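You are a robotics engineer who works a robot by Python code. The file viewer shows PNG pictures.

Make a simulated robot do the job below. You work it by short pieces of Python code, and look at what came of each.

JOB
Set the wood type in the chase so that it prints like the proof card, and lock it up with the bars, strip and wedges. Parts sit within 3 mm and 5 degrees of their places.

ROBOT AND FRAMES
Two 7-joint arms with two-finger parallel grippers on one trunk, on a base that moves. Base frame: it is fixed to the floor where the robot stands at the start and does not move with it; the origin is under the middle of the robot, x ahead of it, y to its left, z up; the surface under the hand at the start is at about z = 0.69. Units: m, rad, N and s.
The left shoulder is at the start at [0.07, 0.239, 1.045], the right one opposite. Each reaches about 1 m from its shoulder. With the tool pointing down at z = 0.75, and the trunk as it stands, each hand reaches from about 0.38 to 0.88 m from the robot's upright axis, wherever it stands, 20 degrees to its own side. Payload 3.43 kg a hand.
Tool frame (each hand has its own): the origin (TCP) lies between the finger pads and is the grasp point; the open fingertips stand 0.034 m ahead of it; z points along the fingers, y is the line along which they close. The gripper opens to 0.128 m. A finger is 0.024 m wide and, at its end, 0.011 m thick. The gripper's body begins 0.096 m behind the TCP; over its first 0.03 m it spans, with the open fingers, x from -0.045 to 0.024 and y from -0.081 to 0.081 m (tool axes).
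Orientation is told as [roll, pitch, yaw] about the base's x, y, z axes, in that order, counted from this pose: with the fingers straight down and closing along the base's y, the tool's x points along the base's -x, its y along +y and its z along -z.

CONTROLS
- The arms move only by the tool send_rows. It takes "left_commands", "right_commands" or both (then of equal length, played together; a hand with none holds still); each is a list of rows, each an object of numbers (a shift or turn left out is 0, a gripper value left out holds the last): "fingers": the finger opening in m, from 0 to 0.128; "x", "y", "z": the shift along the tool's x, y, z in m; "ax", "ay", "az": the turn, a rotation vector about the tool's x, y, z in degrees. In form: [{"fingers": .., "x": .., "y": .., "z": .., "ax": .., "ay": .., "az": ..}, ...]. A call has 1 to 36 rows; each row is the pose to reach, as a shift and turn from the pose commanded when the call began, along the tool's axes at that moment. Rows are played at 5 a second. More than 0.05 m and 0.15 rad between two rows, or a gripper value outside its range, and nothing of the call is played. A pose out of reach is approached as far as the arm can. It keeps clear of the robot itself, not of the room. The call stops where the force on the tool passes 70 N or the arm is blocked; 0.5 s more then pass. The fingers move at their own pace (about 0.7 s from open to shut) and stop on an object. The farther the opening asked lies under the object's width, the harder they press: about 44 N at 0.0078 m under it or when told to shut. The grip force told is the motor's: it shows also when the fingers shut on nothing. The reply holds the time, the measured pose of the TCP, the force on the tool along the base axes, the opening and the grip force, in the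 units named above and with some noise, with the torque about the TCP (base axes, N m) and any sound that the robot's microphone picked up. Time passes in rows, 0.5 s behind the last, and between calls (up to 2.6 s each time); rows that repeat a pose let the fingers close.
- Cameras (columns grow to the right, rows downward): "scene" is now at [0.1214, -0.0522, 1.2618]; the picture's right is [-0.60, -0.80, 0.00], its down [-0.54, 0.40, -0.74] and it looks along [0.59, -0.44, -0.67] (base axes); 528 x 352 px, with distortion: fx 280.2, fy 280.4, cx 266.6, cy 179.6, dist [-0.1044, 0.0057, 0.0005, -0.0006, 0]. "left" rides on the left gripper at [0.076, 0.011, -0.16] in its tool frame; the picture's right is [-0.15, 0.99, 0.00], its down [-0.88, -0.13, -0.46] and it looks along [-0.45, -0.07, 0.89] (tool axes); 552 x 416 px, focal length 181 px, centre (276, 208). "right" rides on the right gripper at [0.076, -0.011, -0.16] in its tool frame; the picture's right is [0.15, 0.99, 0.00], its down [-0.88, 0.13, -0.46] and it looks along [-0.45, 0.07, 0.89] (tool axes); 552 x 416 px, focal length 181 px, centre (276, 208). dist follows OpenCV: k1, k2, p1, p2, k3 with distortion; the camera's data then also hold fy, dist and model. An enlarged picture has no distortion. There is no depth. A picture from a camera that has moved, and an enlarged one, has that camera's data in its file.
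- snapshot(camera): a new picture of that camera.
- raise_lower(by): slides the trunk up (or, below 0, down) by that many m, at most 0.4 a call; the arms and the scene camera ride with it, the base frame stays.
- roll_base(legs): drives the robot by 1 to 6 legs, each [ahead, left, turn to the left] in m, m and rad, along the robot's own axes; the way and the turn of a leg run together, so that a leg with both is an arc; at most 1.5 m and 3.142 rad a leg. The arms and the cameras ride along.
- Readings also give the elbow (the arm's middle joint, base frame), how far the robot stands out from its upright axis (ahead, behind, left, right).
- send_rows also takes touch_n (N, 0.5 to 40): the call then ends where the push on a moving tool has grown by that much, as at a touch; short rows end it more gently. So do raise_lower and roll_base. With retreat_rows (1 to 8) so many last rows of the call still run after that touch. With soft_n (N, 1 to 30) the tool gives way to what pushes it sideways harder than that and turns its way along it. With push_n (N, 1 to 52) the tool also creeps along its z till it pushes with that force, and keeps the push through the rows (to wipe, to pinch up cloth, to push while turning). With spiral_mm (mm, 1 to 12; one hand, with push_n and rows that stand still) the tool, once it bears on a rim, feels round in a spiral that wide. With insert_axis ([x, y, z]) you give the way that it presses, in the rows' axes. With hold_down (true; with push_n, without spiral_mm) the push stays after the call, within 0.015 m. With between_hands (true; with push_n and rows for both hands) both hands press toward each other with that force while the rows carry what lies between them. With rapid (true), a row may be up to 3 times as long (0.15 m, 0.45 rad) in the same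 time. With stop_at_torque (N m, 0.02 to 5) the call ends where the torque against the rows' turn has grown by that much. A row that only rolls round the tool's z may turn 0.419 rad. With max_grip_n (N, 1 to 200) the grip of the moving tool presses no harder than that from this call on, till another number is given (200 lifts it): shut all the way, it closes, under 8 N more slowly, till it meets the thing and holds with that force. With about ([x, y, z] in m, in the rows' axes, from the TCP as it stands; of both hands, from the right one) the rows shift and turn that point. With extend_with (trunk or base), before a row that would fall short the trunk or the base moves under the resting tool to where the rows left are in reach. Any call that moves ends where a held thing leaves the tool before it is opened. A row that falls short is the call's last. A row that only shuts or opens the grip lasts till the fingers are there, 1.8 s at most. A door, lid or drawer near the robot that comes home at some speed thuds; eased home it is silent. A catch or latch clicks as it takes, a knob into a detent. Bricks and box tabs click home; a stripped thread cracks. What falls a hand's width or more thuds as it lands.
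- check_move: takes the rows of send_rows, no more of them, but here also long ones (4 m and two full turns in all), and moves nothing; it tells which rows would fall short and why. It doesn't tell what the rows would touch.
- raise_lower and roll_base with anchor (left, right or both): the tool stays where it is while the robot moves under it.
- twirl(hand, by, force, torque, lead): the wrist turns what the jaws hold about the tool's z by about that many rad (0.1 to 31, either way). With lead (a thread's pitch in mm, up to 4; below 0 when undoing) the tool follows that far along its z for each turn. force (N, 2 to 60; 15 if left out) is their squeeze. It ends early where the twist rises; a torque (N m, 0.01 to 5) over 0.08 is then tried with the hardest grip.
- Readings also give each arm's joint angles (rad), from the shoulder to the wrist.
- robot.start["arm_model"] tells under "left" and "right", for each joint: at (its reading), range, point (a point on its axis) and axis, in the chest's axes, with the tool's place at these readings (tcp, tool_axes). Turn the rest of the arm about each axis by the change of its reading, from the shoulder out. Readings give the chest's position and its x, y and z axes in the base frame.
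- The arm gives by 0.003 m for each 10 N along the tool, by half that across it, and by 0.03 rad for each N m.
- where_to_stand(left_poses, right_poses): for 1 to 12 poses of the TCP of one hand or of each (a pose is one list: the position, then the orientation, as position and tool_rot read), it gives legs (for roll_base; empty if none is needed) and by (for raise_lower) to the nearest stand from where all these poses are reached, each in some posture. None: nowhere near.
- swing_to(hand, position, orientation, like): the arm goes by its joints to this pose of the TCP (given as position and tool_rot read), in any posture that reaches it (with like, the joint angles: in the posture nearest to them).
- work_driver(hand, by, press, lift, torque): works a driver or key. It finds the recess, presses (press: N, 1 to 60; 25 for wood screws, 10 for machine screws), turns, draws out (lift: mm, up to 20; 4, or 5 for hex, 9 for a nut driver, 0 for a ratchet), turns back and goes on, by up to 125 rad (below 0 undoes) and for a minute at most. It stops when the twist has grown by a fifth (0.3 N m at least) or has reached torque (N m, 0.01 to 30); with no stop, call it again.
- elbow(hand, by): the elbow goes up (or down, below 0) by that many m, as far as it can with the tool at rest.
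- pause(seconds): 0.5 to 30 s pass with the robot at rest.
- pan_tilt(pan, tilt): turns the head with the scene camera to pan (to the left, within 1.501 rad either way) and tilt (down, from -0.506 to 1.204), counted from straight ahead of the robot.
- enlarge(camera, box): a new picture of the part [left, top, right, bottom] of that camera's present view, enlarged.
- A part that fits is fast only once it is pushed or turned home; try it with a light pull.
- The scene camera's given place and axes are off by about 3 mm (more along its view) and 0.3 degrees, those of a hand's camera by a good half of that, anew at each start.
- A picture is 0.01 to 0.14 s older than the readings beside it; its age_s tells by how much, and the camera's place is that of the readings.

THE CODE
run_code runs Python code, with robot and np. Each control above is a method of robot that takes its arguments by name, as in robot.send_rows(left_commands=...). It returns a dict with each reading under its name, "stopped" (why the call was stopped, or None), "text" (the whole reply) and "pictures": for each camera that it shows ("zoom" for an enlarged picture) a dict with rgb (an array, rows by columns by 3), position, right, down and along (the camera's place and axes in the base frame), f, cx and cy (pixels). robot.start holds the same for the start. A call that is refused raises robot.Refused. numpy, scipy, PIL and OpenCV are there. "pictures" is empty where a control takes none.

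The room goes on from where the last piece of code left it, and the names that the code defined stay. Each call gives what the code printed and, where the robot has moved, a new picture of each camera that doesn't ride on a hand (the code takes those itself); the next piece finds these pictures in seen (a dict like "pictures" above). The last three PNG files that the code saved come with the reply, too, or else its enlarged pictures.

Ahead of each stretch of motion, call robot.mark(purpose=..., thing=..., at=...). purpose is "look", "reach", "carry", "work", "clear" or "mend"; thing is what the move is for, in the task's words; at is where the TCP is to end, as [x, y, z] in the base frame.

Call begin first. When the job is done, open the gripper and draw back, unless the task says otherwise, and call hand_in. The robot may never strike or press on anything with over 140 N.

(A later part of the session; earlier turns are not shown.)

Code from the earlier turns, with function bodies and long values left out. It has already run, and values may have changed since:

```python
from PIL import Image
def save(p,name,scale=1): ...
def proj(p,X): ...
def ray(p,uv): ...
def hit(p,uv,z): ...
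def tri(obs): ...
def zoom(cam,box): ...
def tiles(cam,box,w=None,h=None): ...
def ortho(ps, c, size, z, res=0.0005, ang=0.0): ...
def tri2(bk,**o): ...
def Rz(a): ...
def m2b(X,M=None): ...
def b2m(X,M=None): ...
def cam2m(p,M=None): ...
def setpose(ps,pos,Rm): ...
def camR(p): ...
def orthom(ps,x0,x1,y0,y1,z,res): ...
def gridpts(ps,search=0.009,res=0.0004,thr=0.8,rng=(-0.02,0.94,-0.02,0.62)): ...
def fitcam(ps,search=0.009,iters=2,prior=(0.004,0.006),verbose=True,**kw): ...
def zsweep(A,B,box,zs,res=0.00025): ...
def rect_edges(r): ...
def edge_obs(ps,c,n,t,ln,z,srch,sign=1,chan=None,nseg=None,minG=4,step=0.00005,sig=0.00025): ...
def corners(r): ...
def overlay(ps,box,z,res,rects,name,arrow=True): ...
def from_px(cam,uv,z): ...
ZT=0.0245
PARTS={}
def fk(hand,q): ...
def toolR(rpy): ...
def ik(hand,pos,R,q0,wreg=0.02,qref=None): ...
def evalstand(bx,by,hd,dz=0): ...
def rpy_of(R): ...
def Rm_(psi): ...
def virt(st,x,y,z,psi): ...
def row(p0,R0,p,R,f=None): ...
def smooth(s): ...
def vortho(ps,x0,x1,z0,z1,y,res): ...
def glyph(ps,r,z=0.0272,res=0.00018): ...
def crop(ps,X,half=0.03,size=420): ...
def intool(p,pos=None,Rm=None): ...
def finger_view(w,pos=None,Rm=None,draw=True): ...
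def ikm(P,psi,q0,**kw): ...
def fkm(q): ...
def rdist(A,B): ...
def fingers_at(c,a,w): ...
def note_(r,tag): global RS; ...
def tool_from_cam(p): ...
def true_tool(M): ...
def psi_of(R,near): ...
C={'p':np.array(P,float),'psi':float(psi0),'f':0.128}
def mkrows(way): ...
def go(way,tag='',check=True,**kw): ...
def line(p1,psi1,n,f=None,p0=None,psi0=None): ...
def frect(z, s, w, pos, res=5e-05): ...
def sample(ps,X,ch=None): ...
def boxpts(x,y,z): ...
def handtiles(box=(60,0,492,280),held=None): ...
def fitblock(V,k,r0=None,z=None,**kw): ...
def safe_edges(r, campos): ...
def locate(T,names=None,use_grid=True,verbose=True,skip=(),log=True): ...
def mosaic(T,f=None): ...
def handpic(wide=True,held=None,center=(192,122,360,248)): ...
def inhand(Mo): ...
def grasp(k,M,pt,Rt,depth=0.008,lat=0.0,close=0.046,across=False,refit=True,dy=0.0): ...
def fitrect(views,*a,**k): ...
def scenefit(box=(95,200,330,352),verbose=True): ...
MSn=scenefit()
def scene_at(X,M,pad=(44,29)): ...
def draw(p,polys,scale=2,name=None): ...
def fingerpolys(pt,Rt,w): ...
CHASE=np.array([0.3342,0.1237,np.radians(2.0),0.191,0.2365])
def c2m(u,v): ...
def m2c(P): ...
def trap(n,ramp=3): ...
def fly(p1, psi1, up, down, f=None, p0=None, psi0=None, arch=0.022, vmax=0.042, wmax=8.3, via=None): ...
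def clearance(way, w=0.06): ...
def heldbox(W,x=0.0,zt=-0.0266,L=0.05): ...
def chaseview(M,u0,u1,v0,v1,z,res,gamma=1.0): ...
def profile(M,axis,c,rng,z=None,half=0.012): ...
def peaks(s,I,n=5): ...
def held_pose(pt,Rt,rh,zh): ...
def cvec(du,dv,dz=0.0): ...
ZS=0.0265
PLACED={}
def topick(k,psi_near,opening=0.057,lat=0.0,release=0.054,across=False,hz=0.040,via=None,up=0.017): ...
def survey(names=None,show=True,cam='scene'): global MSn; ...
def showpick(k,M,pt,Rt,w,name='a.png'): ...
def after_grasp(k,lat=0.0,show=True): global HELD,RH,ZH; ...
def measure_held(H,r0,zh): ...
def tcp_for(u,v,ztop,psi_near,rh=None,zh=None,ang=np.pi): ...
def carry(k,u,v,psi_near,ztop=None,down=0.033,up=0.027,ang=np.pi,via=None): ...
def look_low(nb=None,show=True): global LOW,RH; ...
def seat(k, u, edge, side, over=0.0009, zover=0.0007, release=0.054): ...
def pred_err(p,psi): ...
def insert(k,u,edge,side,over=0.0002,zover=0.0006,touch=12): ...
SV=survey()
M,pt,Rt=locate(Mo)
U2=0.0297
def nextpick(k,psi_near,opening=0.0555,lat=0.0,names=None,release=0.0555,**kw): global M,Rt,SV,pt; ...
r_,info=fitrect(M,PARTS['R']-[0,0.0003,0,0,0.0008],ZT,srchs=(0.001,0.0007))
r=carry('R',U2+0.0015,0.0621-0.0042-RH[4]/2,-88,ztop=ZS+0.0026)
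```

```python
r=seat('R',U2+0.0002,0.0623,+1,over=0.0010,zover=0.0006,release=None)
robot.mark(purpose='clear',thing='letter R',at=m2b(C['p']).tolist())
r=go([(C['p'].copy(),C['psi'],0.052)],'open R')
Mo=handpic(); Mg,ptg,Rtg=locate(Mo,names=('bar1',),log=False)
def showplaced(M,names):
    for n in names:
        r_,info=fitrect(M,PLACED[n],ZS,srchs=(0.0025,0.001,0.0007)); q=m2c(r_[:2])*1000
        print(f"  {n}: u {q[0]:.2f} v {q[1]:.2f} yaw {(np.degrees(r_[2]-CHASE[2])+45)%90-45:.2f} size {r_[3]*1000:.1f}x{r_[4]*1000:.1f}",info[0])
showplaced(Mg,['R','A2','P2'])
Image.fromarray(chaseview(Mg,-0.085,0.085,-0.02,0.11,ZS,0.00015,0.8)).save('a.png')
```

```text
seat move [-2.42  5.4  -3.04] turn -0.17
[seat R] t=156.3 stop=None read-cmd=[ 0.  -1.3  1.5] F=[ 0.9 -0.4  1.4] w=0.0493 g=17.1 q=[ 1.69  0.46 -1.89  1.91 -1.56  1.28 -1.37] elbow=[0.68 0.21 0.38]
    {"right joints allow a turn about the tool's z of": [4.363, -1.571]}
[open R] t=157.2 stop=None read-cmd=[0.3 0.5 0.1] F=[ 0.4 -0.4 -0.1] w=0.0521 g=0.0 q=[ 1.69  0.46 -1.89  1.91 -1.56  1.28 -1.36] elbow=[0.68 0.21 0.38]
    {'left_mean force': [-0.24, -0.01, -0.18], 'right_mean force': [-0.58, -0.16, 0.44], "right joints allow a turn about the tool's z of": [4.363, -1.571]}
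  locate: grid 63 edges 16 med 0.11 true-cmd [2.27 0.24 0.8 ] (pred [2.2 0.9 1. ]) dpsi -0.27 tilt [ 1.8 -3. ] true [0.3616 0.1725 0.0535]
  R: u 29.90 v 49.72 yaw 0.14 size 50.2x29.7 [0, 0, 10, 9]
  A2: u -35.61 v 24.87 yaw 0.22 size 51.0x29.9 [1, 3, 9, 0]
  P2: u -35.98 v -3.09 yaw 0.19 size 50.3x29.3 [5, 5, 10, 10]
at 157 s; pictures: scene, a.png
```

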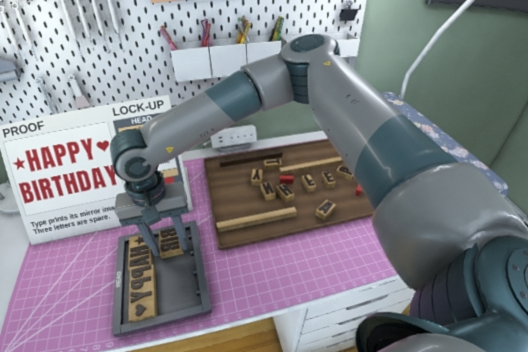

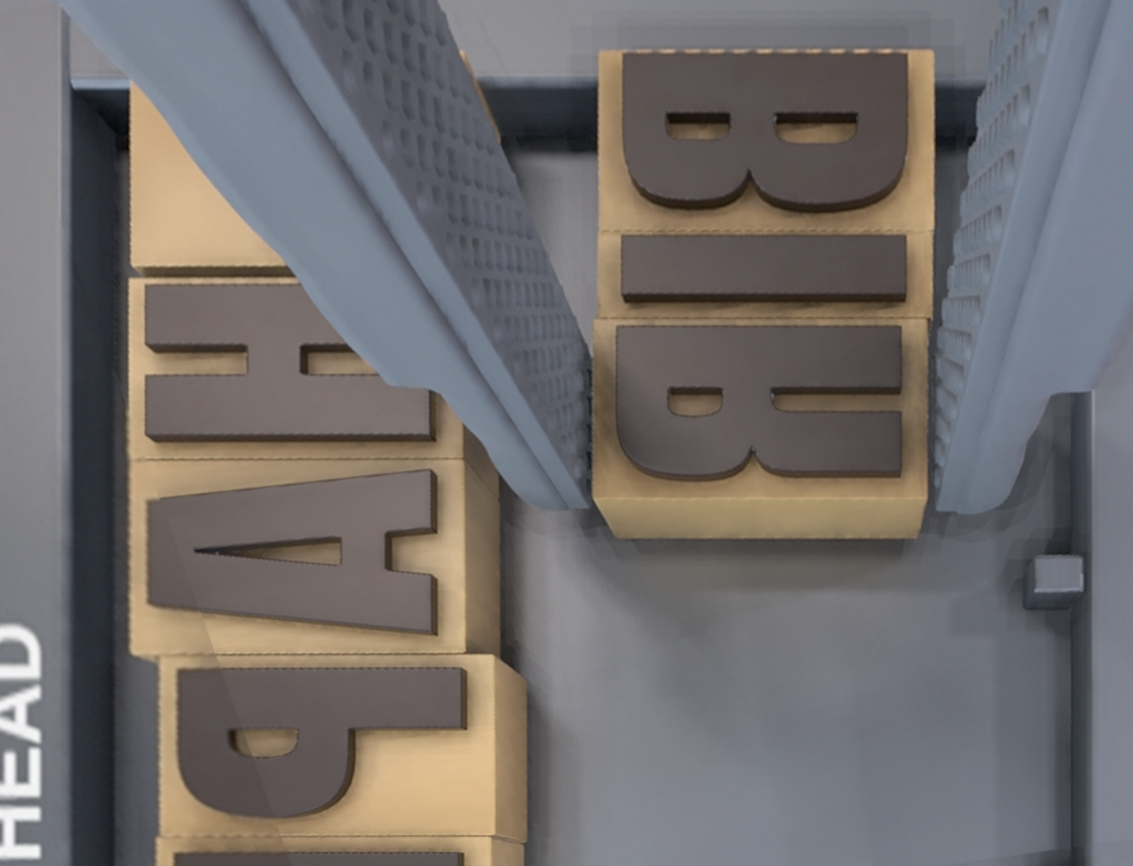

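```python
U2=0.0338
PLACED['A2'][:2]=c2m(-0.0401,0.0264); PLACED['R'][:2]=c2m(0.0293,0.0487)
nextpick('T',-98,opening=0.056,lat=-0.002,release=None,names=['star','H1','A2','P2','I','R'])
```

```text
rows 18 clearance (0.049, 'bins')
[to T] t=161.1 stop=None read-cmd=[-1.   1.8  0.3] F=[ 0.6  0.7 -0.2] w=0.056 g=0.1 q=[ 1.7   0.96 -1.89  1.42 -1.47  1.37 -2.2 ] elbow=[0.89 0.16 0.37]
    {"right joints allow a turn about the tool's z of": [5.236, -0.698]}
  scene star: u -40.25 v 86.14 yaw 0.16 size 50.2x32.2 v-edges 70.05 102.23 [6, 6, 10, 10]
  scene H1: u -40.46 v 55.04 yaw 0.08 size 50.2x26.9 v-edges 41.60 68.48 [5, 5, 2, 10]
  scene A2: u -40.26 v 26.53 yaw 0.22 size 50.2x28.4 v-edges 12.31 40.75 [5, 5, 10, 8]
  scene P2: u -35.75 v -1.94 yaw -0.14 size 50.2x27.9 v-edges -15.91 12.03 [5, 5, 9, 1]
  scene I: u 29.77 v 68.73 yaw -0.05 size 50.2x13.2 v-edges 62.13 75.32 [3, 3, 9, 0]
  scene R: u 29.05 v 48.64 yaw -0.18 size 50.3x27.3 v-edges 34.98 62.31 [5, 5, 10, 0]
  locate: grid 9 edges 72 med 0.09 true-cmd [3.47 3.38 0.41] (pred [3.4 1.8 0.6]) dpsi 0.26 tilt [3.  0.3] true [0.6762 0.4145 0.0738]
at 161 s; pictures: scene, s.png, a.png
```

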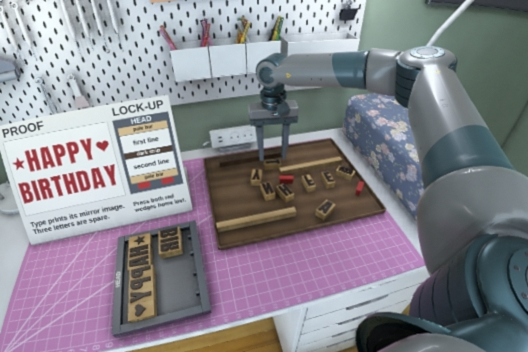

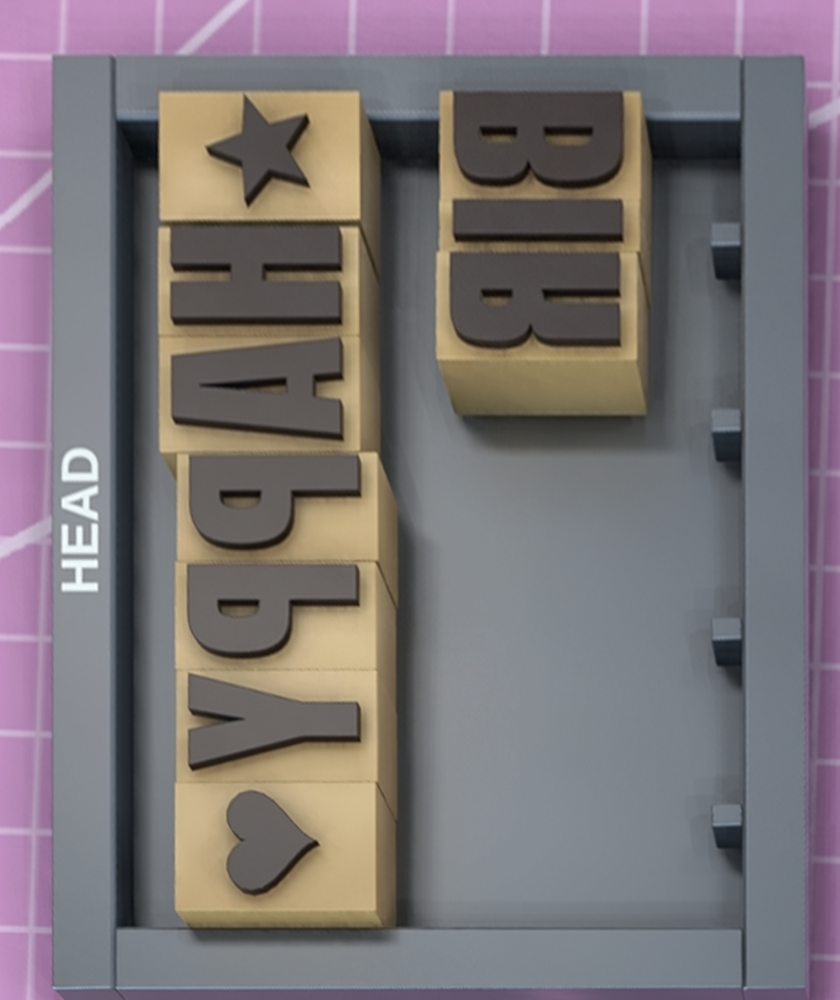

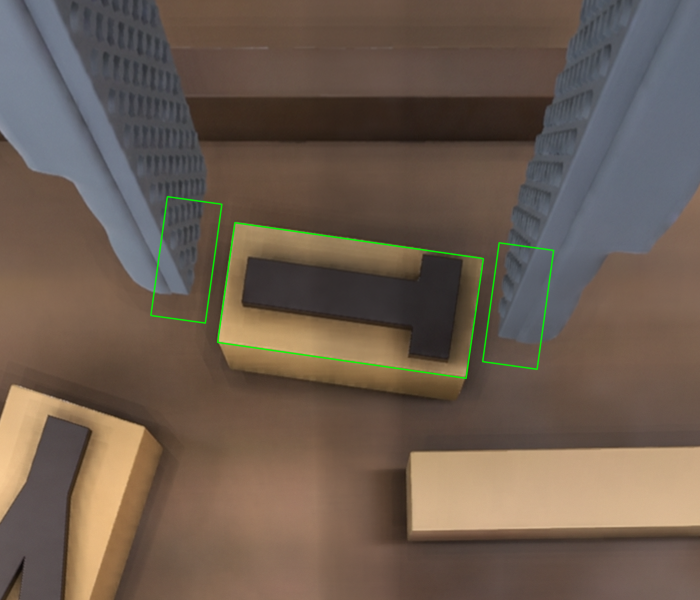

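```python
U2=0.0343
r=grasp('T',M,pt,Rt,depth=0.006,lat=-0.0022)
Mg,ptg,Rtg=after_grasp('T')
assert 0.048<r['right_grip_width']<0.0505
r=carry('T',U2,0.0350-0.0042-RH[4]/2,-268,ztop=ZS+0.0026)
look_low(['R'])
```

```text
refit T [-0.04  0.15] 0.04 ([4, 4, 9, 10], 27)
  move [ -0.08  -1.18 -21.27] turn -0.26
[grasp T] t=163.0 stop=None read-cmd=[-0.4 -0.7 -0.5] F=[0.7 0.6 0.9] w=0.0492 g=17.4 q=[ 1.69  0.96 -1.92  1.42 -1.47  1.33 -2.18] elbow=[0.88 0.16 0.37]
    {'left_mean force': [0.14, 0.3, -0.22], 'right_mean force': [-0.13, -0.22, 0.55], "right joints allow a turn about the tool's z of": [5.236, -0.698]}
  locate: grid 8 edges 61 med 0.15 true-cmd [ 3.44  1.48 -0.06] (pred [3.4 2.  0.6]) dpsi 0.06 tilt [ 3.3 -2.8] true [0.6761 0.4115 0.052 ]
  in hand: both edges x 0.10 yaw 90.13 W 24.31 [0, 0, 9, 7] | far edge x 0.06 yaw 90.33 [0, 0, 9, 0]
  depth 6.5  expected in hand [ 0.4  -0.28] 90.16
  rows 33 clearance (0.05, 'bins')
[carry T] t=169.8 stop=None read-cmd=[ 0.1 -1.1  0.7] F=[ 0.2 -0.2 -0.4] w=0.0492 g=17.3 q=[ 1.77  0.44 -1.97  2.01 -1.54  1.21  1.87] elbow=[0.68 0.21 0.41]
    {"right joints allow a turn about the tool's z of": [1.222, -4.712]}
  locate: grid 64 edges 16 med 0.13 true-cmd [2.1  1.21 1.49] (pred [2.2 0.9 1. ]) dpsi 0.10 tilt [ 0.9 -0.9] true [0.3677 0.1438 0.0571]
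  in hand: both edges x 0.02 yaw 90.29 W 24.07 [0, 0, 9, 9] | far edge x 0.07 yaw 90.32 [0, 0, 9, 0]
  held: u 34.18 v 18.99 top 29.59 yaw 0.09  v-edges 6.89 31.09
  neighbour R: u 28.81 v 48.60 yaw 0.06 size 50.3x26.9 v-edges 35.15 62.04 [5, 5, 8, 10]
at 170 s; pictures: scene, h.png, a.png
```

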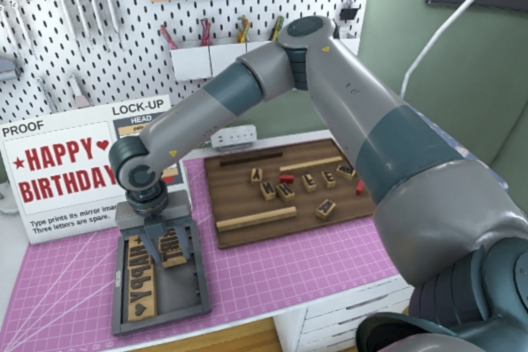

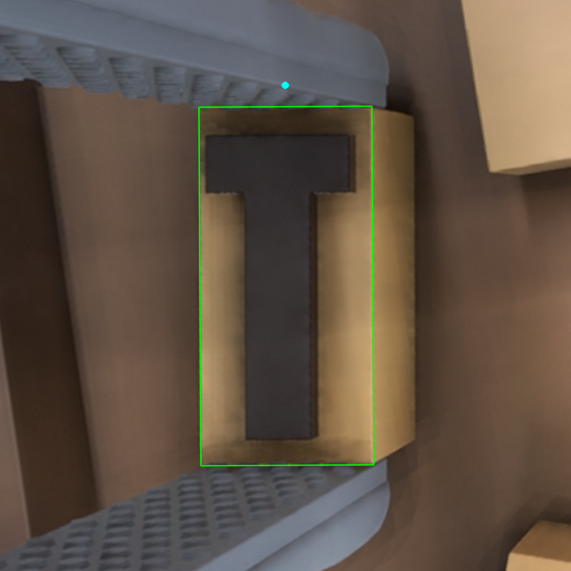

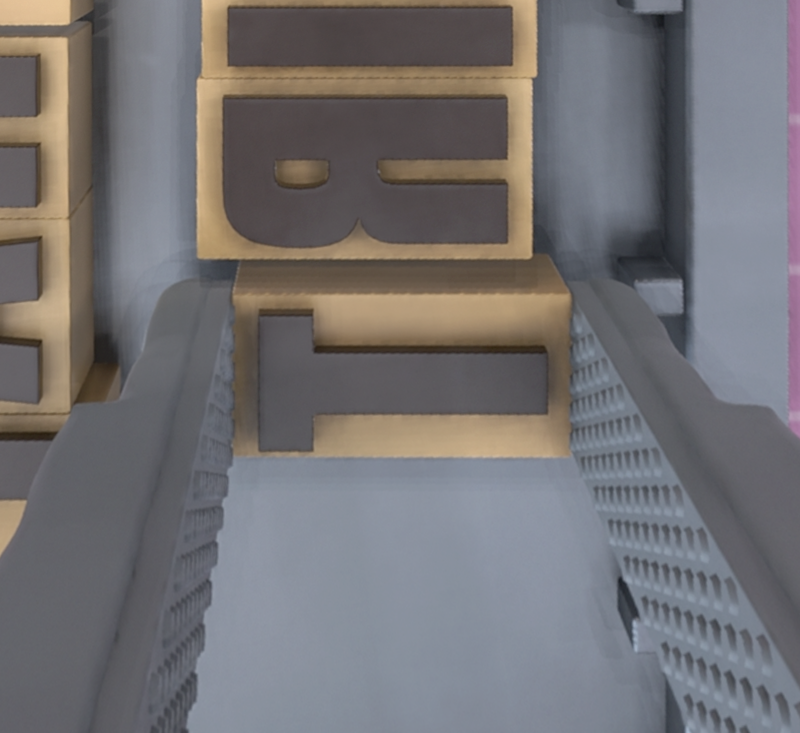

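```python
r=seat('T',U2,0.03515,+1,over=-0.0008,zover=0.0006,release=None)
PLACED['T'][:2]=c2m(U2,0.0222)
nextpick('H2',-344,opening=0.056,lat=-0.001,release=0.056,names=['P2','R','T'])
```

```text
seat move [ 0.    3.27 -3.69] turn -0.09
[seat T] t=170.9 stop=None read-cmd=[-0.6 -0.5  1.7] F=[1.7 1.2 5. ] w=0.0492 g=17.9 q=[ 1.78  0.44 -1.99  2.   -1.54  1.19  1.86] elbow=[0.68 0.21 0.41]
    {"right joints allow a turn about the tool's z of": [1.047, -4.712]}
  rows 19 clearance (0.108, 'card')
[to H2] t=175.8 stop=None read-cmd=[0.3 0.  1.7] F=[-0.4 -0.8  0.2] w=0.0561 g=0.1 q=[ 1.94  1.12 -2.15  1.93 -1.5   1.29  2.43] elbow=[0.95 0.11 0.4 ]
    {"right joints allow a turn about the tool's z of": [0.524, -5.411]}
  scene P2: u -35.74 v -1.88 yaw -0.18 size 50.2x28.0 v-edges -15.86 12.10 [5, 5, 9, 1]
  scene R: u 29.04 v 48.48 yaw -0.12 size 50.3x26.6 v-edges 35.18 61.78 [5, 5, 10, 1]
  scene T: u 34.43 v 21.58 yaw 0.02 size 50.3x24.2 v-edges 9.46 33.70 [4, 4, 9, 10]
  locate: grid 52 edges 73 med 0.14 true-cmd [4.89 1.78 1.52] (pred [3.7 1.8 0.6]) dpsi 0.17 tilt [-0.6 -1.3] true [0.675  0.2827 0.0749]
at 176 s; pictures: scene, s.png, a.png
```

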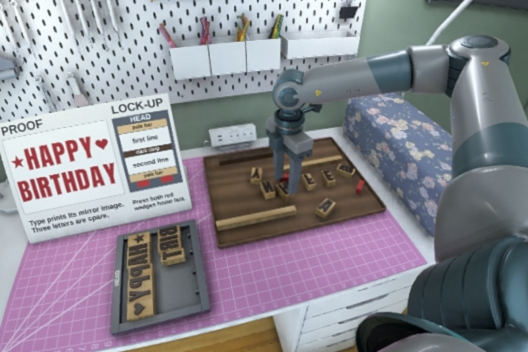

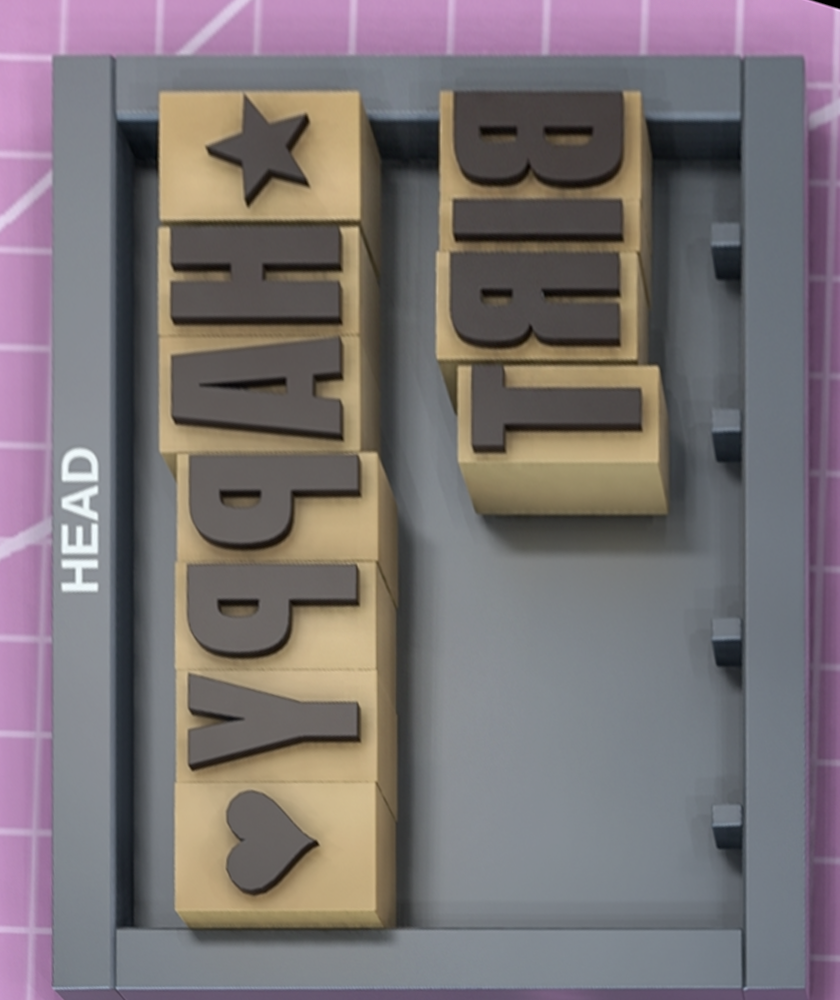

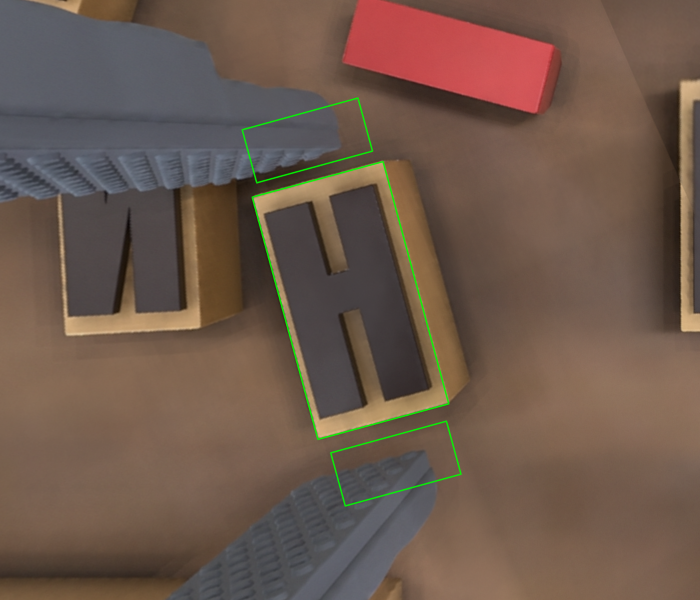

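```python
r=grasp('H2',M,pt,Rt,depth=0.0057,lat=-0.0012)
Mg,ptg,Rtg=after_grasp('H2')
assert 0.048<r['right_grip_width']<0.0505
PLACED['T'][:2]=c2m(0.0343,0.0216)
r=carry('H2',U2,0.0095-0.004-RH[4]/2,-268,ztop=ZS+0.0026)
look_low(['T'])
```

```text
refit H2 [0.12 0.17] 0.16 ([5, 5, 10, 8], 30)
  move [ -1.26   0.15 -22.13] turn 0.01
[grasp H2] t=178.0 stop=None read-cmd=[-1.4 -0.1  0.3] F=[-0.8 -0.6  0.4] w=0.0492 g=17.3 q=[ 1.9   1.11 -2.15  1.92 -1.53  1.25  2.43] elbow=[0.95 0.11 0.39]
    {'left_mean force': [-0.25, 0.31, 0.11], 'right_mean force': [0.17, 0.25, -0.15], "right joints allow a turn about the tool's z of": [0.524, -5.411]}
  locate: grid 43 edges 62 med 0.14 true-cmd [4.5  2.26 0.94] (pred [3.8 1.8 0.7]) dpsi 0.15 tilt [-1.2 -3.5] true [0.6734 0.2833 0.0522]
  in hand: both edges x 1.70 yaw 90.11 W 27.47 [0, 0, 9, 9] | far edge x 1.50 yaw 90.04 [0, 0, 9, 0]
  depth 6.3  expected in hand [ 1.35 -0.61] 89.86
  rows 22 clearance (0.126, 'card')
[carry H2] t=182.7 stop=None read-cmd=[-1.4 -0.7  0.3] F=[-0.5  0.4  0.3] w=0.0492 g=17.3 q=[ 1.77  0.42 -1.98  2.08 -1.57  1.2   1.95] elbow=[0.67 0.21 0.41]
    {"right joints allow a turn about the tool's z of": [1.047, -4.887]}
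  locate: grid 61 edges 8 med 0.13 true-cmd [1.26 1.89 2.24] (pred [2.2 0.9 1.1]) dpsi 0.11 tilt [-2.6 -0.2] true [0.3678 0.1163 0.058 ]
  in hand: both edges x 1.56 yaw 90.26 W 27.28 [0, 0, 8, 9] | far edge x 1.48 yaw 90.03 [0, 0, 8, 0]
  held: u 33.28 v -7.07 top 30.28 yaw 0.08  v-edges -20.62 6.48
  neighbour T: u 34.27 v 21.53 yaw 0.09 size 50.3x24.1 v-edges 9.48 33.59 [4, 4, 10, 10]
at 183 s; pictures: scene, h.png, a.png
```

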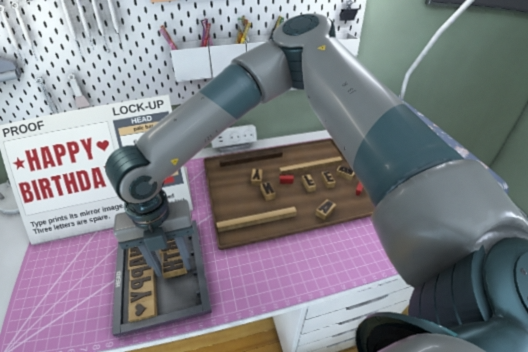

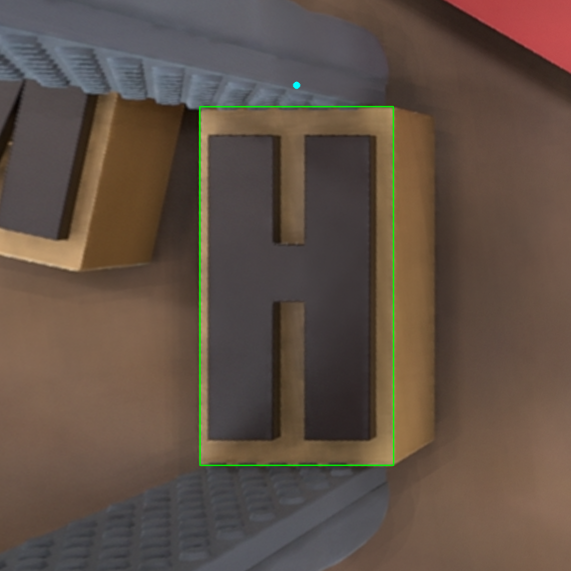

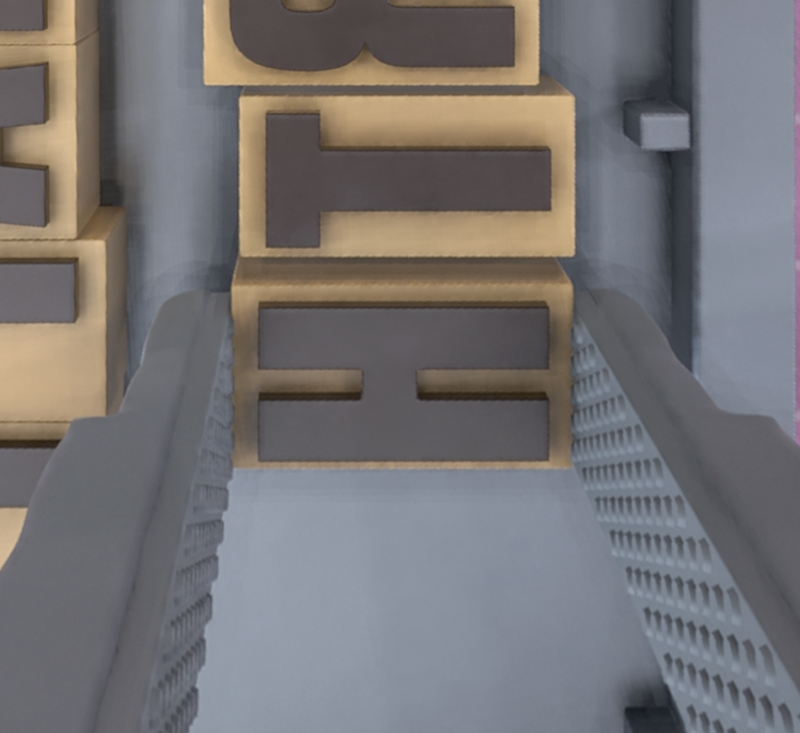

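```python
r=seat('H2',U2,0.01105,+1,over=0.0012,zover=0.0004,release=None)
PLACED['T'][:2]=c2m(0.0343,0.0231)
nextpick('D',-137,opening=0.056,lat=-0.001,release=0.056,names=['P2','P1','T','H2'])
```

```text
seat move [ 0.82  5.8  -4.18] turn -0.08
[seat H2] t=183.8 stop=None read-cmd=[-0.7 -1.5  2.2] F=[-0.4 -3.4  2.1] w=0.0492 g=16.9 q=[ 1.77  0.43 -1.98  2.06 -1.57  1.2   1.93] elbow=[0.67 0.21 0.41]
    {"right joints allow a turn about the tool's z of": [1.047, -4.887]}
  rows 25 clearance (0.04, 'case')
[to D] t=189.8 stop=None read-cmd=[ 1.3 -0.7 -0.4] F=[-1.   0.5 -0.3] w=0.0561 g=0.0 q=[ 1.86  1.44 -2.    1.67 -1.54  1.42 -1.72] elbow=[1.03 0.02 0.36]
    {"right joints allow a turn about the tool's z of": [4.712, -1.222]}
  scene P2: u -35.77 v -1.88 yaw -0.19 size 50.2x28.0 v-edges -15.87 12.10 [5, 5, 9, 1]
  scene P1: u -36.20 v -27.91 yaw -0.03 size 50.3x27.8 v-edges -41.83 -13.99 [5, 5, 7, 0]
  scene T: u 34.66 v 22.84 yaw -0.16 size 50.3x23.9 v-edges 10.90 34.77 [4, 4, 9, 6]
  scene H2: u 34.68 v -2.76 yaw -0.11 size 50.3x27.2 v-edges -16.37 10.86 [5, 5, 10, 0]
  locate: grid 2 edges 61 med 0.20 true-cmd [6.23 1.6  0.52] (pred [4.5 2.2 0.5]) dpsi -0.16 tilt [-3.9 -3.6] true [0.8803 0.3152 0.074 ]
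at 190 s; pictures: scene, s.png, a.png
```

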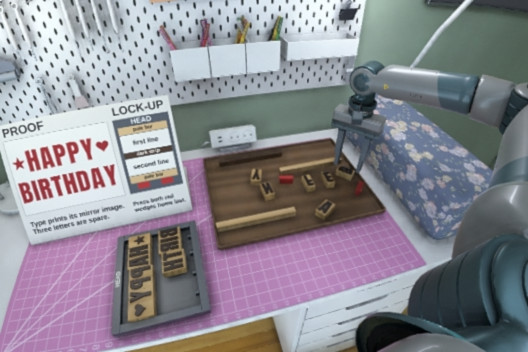

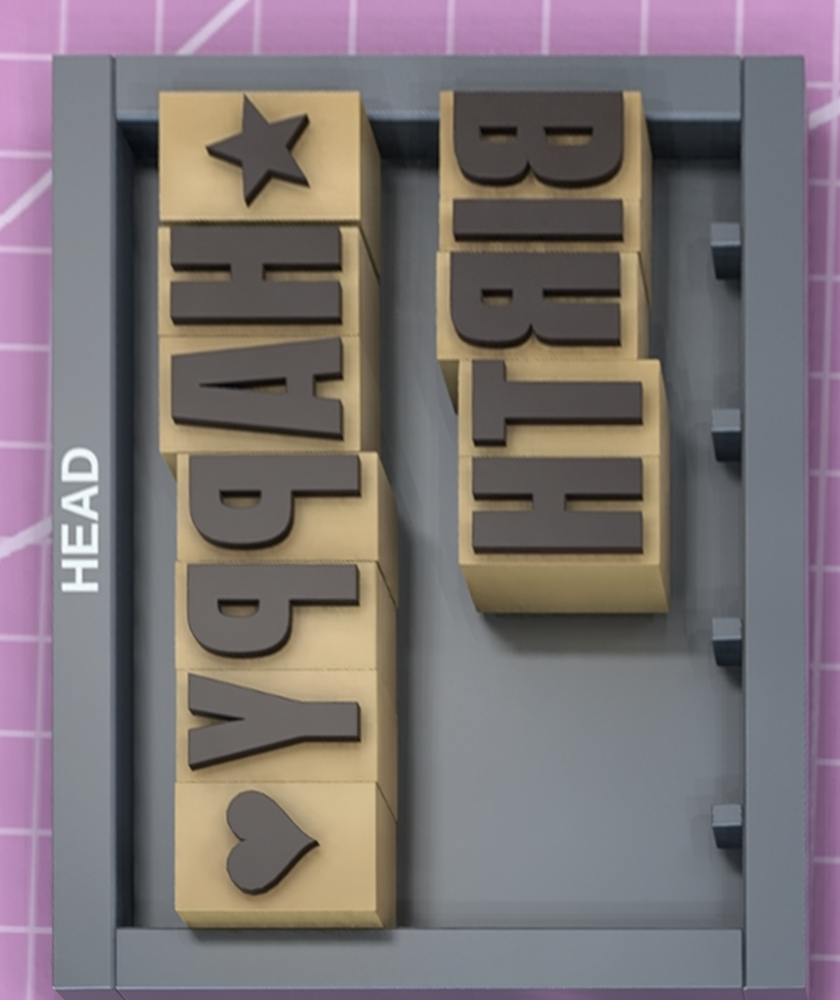

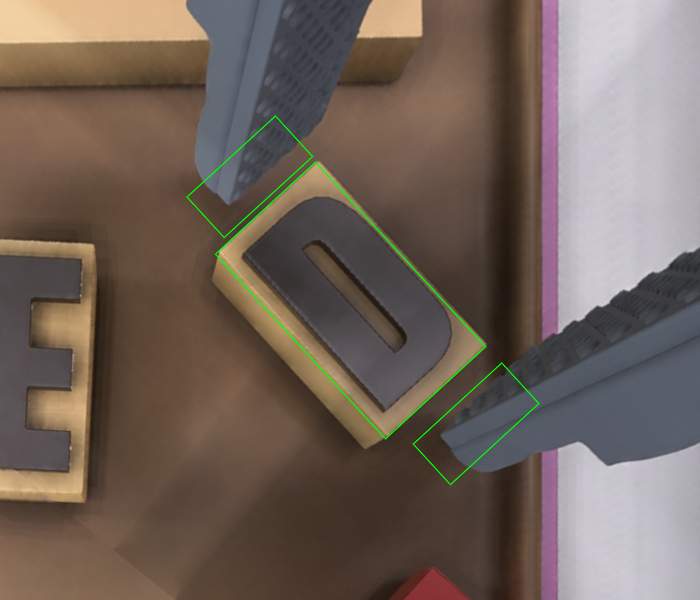

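```python
r=grasp('D',M,pt,Rt,depth=0.006,lat=-0.0012)
Mg,ptg,Rtg=after_grasp('D')
assert 0.048<r['right_grip_width']<0.0505
r=carry('D',U2,-0.0163-0.0045-RH[4]/2,-268,ztop=ZS+0.0022)
look_low(['H2'])
```

```text
refit D [0.43 0.37] -0.12 ([5, 5, 10, 9], 29)
  move [ -1.17   1.14 -21.49] turn 0.03
[grasp D] t=191.7 stop=None read-cmd=[-1.   0.3  0.3] F=[0.  0.  0.2] w=0.0492 g=17.6 q=[ 1.82  1.43 -2.01  1.67 -1.56  1.36 -1.71] elbow=[1.04 0.02 0.36]
    {'left_mean force': [-0.24, -0.06, -0.09], 'right_mean force': [-0.27, -0.06, 0.1], "right joints allow a turn about the tool's z of": [4.712, -1.222]}
  locate: grid 1 edges 52 med 0.10 true-cmd [4.16 1.87 0.8 ] (pred [4.7 2.1 0.5]) dpsi -0.20 tilt [1.3 4.5] true [0.877  0.3166 0.0528]
  in hand: both edges x 0.11 yaw 90.01 W 27.45 [0, 0, 10, 5] | far edge x -0.01 yaw 89.91 [0, 0, 10, 0]
  depth 5.7  expected in hand [0.54 1.65] 90.16
  rows 28 clearance (0.031, 'case')
[carry D] t=198.2 stop=None read-cmd=[1.3 0.2 0.5] F=[-0.   0.9 -0.1] w=0.0492 g=16.6 q=[ 1.79  0.4  -1.99  2.14 -1.57  1.18  2.03] elbow=[0.66 0.21 0.42]
    {"right joints allow a turn about the tool's z of": [0.873, -4.887]}
  locate: grid 63 edges 7 med 0.10 true-cmd [4.4  2.29 1.55] (pred [2.2 1.  1.2]) dpsi 0.01 tilt [ 2.8 -4.2] true [0.3719 0.0918 0.0574]
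  in hand: both edges x 0.00 yaw 89.96 W 27.25 [0, 0, 10, 9] | far edge x -0.04 yaw 89.88 [0, 0, 10, 0]
  held: u 36.66 v -33.30 top 29.08 yaw -0.05  v-edges -46.90 -19.70
  neighbour H2: u 34.56 v -2.70 yaw 0.00 size 50.4x26.8 v-edges -16.10 10.70 [5, 5, 10, 4]
at 198 s; pictures: scene, h.png, a.png
```

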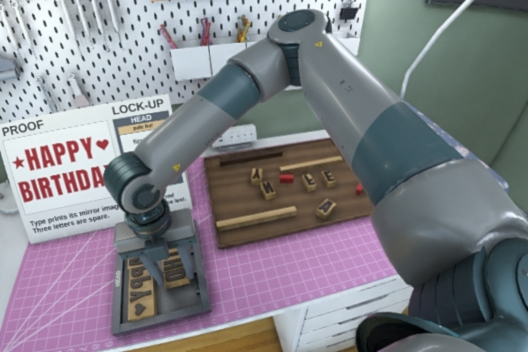

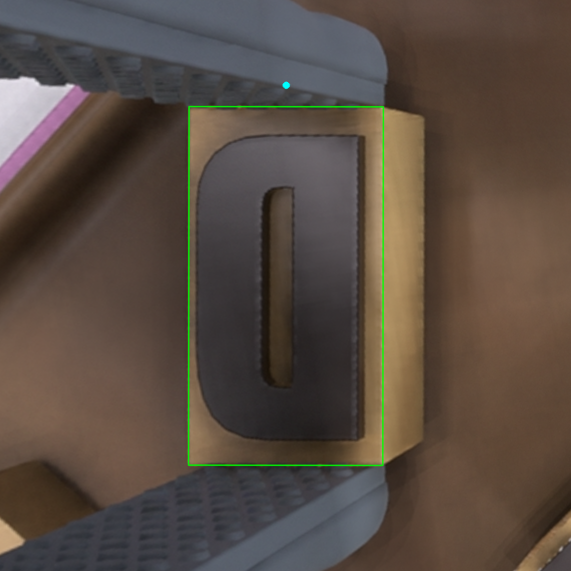

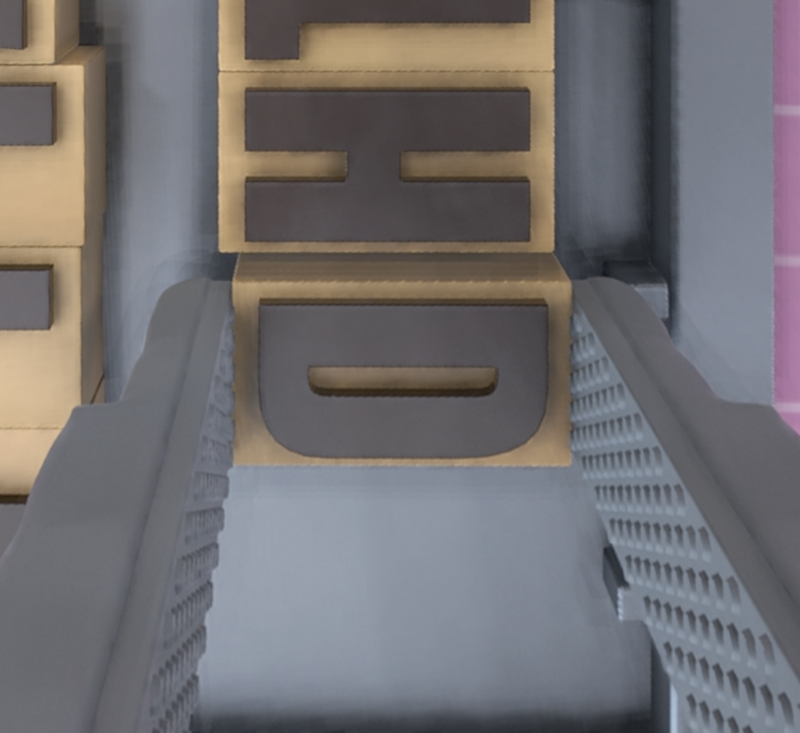

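```python
r=seat('D',U2+0.0009,-0.0161,+1,over=0.0015,zover=0.0004,release=None)
PLACED['D'][:2]=c2m(0.0345,-0.0298)
nextpick('A1',-237,opening=0.056,lat=0.0005,release=0.056,names=['P1','Y2','H2','D'])
```

```text
seat move [-1.63  5.05 -2.98] turn 0.05
[seat D] t=199.3 stop=None read-cmd=[ 0.9 -0.4  0.9] F=[ 0.4 -1.9  0.4] w=0.0492 g=17.4 q=[ 1.78  0.4  -1.99  2.12 -1.57  1.18  2.01] elbow=[0.66 0.21 0.42]
    {"right joints allow a turn about the tool's z of": [0.873, -4.887]}
  rows 19 clearance (0.14, 'case')
[to A1] t=204.6 stop=None read-cmd=[-0.3 -0.1  0.2] F=[-0.1  0.4  1.4] w=0.0564 g=0.0 q=[ 1.95  1.44 -2.09  2.19 -1.62  1.42  0.53] elbow=[1.04 0.02 0.37]
    {"right joints allow a turn about the tool's z of": [2.443, -3.491]}
  scene P1: u -36.21 v -27.92 yaw 0.02 size 50.2x27.8 v-edges -41.82 -14.01 [5, 5, 7, 0]
  scene Y2: u -35.93 v -56.28 yaw 0.01 size 50.3x27.3 v-edges -69.91 -42.64 [5, 5, 8, 10]
  scene H2: u 34.60 v -2.73 yaw 0.01 size 50.3x27.2 v-edges -16.34 10.88 [5, 5, 9, 0]
  scene D: u 34.57 v -29.16 yaw 0.07 size 50.3x28.3 v-edges -43.31 -15.02 [5, 5, 10, 0]
  locate: grid 53 edges 60 med 0.12 true-cmd [4.3  1.45 0.58] (pred [4.5 1.8 0.6]) dpsi -0.10 tilt [ 0.5 -5.1] true [0.7582 0.1952 0.074 ]
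at 205 s; pictures: scene, s.png, a.png
```

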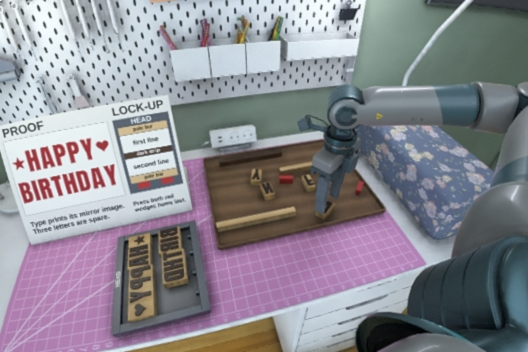

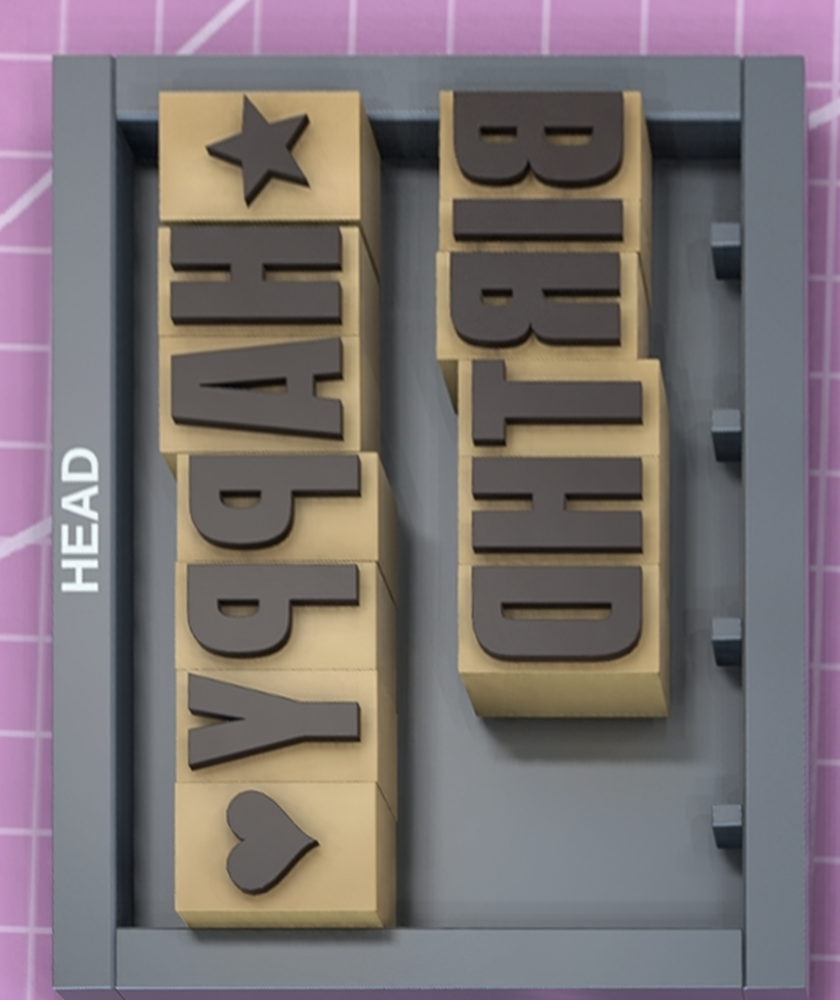

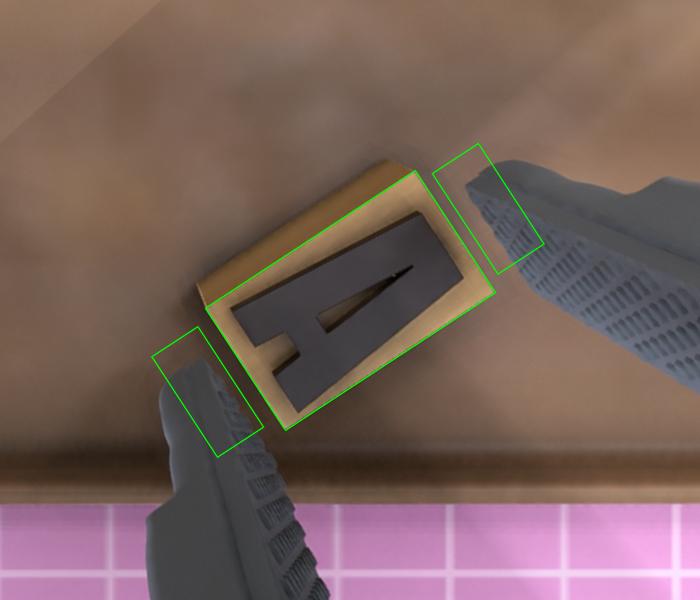

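```python
r=grasp('A1',M,pt,Rt,depth=0.006,lat=0.0005)
Mg,ptg,Rtg=after_grasp('A1')
assert 0.048<r['right_grip_width']<0.0505
r=carry('A1',U2,-0.0433-0.0045-RH[4]/2,-88,ztop=ZS+0.0022)
look_low(['D'])
```

```text
refit A1 [-0.08 -0.  ] 0.06 ([5, 5, 10, 10], 30)
  move [  0.16   0.39 -21.52] turn 0.19
[grasp A1] t=206.7 stop=None read-cmd=[-0.2 -1.6 -0.5] F=[ 0.2  0.9 -0.4] w=0.0492 g=17.2 q=[ 1.9   1.44 -2.11  2.18 -1.66  1.37  0.53] elbow=[1.04 0.02 0.36]
    {'left_mean force': [-0.18, 0.07, 0.07], 'right_mean force': [0.16, 0.17, 0.0], "right joints allow a turn about the tool's z of": [2.443, -3.491]}
  locate: grid 43 edges 44 med 0.13 true-cmd [4.28 0.34 0.21] (pred [4.5 1.8 0.6]) dpsi -0.09 tilt [ 0.3 -6.4] true [0.7584 0.1944 0.0521]
  in hand: both edges x 0.51 yaw 270.27 W 29.00 [0, 0, 9, 10] | far edge x 0.60 yaw 270.23 [0, 0, 0, 10]
  depth 6.4  expected in hand [ 0.52 -0.79] 269.93
  rows 30 clearance (0.136, 'case')
[carry A1] t=213.3 stop=None read-cmd=[-0.1  0.8  1.3] F=[-0.4  0.1 -0.7] w=0.0492 g=17.0 q=[ 1.76  0.38 -1.95  2.2  -1.61  1.22 -1.  ] elbow=[0.65 0.21 0.41]
    {"right joints allow a turn about the tool's z of": [4.014, -1.92]}
  locate: grid 61 edges 0 med 0.08 true-cmd [2.84 0.38 2.06] (pred [2.4 1.1 1.2]) dpsi -0.17 tilt [-1.6  0.2] true [0.3711 0.0624 0.0572]
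  in hand: both edges x 0.70 yaw 270.25 W 29.37 [0, 0, 6, 10] | far edge x 0.61 yaw 270.18 [0, 0, 0, 10]
  held: u 34.70 v -63.11 top 29.56 yaw -0.24  v-edges -77.71 -48.51
  neighbour D: u 34.52 v -29.52 yaw -0.01 size 50.4x27.1 v-edges -43.05 -15.99 [5, 4, 10, 0]
at 213 s; pictures: scene, h.png, a.png
```

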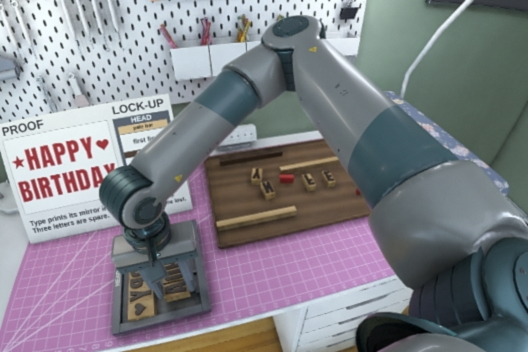

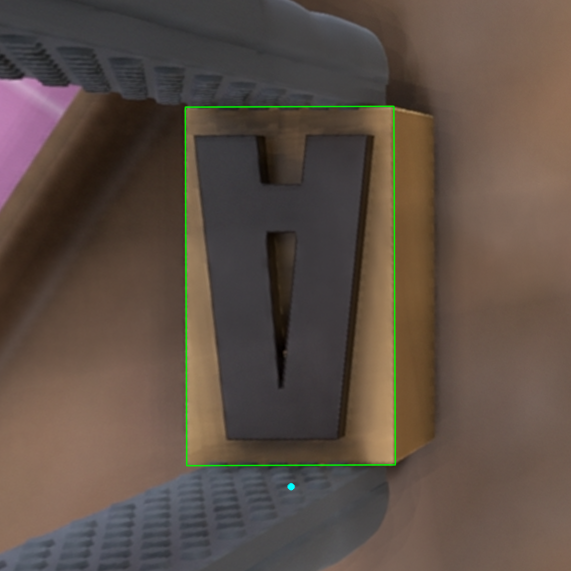

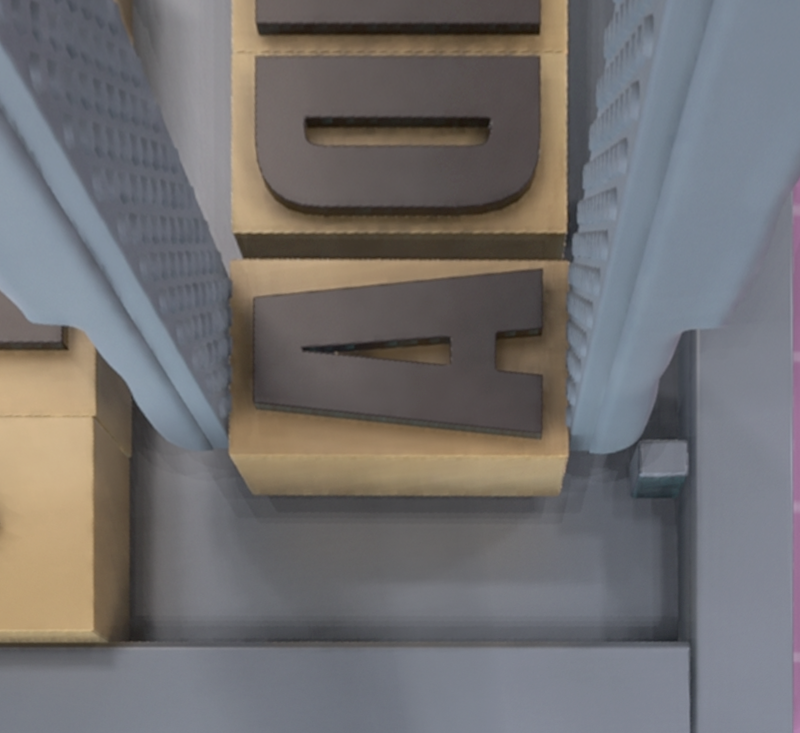

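```python
r=seat('A1',U2+0.0002,-0.04305,+1,over=0.0013,zover=0.0004,release=None)
nextpick('Y1',-198,opening=0.055,lat=0.0,release=0.055,names=['Y2','heart','D','A1'])
```

```text
seat move [-0.44  6.75 -3.46] turn 0.24
[seat A1] t=214.4 stop=None read-cmd=[ 0.5 -0.3  2.7] F=[-1.2 -3.7  7. ] w=0.0492 g=17.3 q=[ 1.76  0.39 -1.96  2.18 -1.61  1.22 -1.04] elbow=[0.65 0.21 0.41]
    {"right joints allow a turn about the tool's z of": [4.014, -1.92]}
  rows 23 clearance (0.084, 'bins')
[to Y1] t=221.3 stop=None read-cmd=[ 0.2 -1.5  1.5] F=[ 0.3  0.  -0.4] w=0.0554 g=0.0 q=[ 1.83  0.9  -2.06  1.61 -1.42  1.28 -0.24] elbow=[0.87 0.16 0.41]
    {"right joints allow a turn about the tool's z of": [3.316, -2.618]}
  scene Y2: u -35.97 v -56.29 yaw 0.02 size 50.2x27.3 v-edges -69.92 -42.67 [5, 5, 8, 9]
  scene heart: u -36.29 v -86.70 yaw 0.08 size 50.2x31.9 v-edges -102.67 -70.73 [6, 6, 10, 10]
  scene D: u 34.66 v -29.56 yaw 0.31 size 50.2x29.1 v-edges -44.12 -15.01 [5, 5, 2, 1]
  scene A1: u 34.95 v -57.76 yaw 0.04 size 50.3x28.8 v-edges -72.15 -43.37 [5, 5, 10, 9]
  locate: grid 10 edges 31 med 0.08 true-cmd [ 4.07  3.   -0.47] (pred [3.5 1.7 0.6]) dpsi 0.06 tilt [  2.8 -10.2] true [0.6143 0.3674 0.0729]
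at 221 s; pictures: scene, s.png, a.png
```

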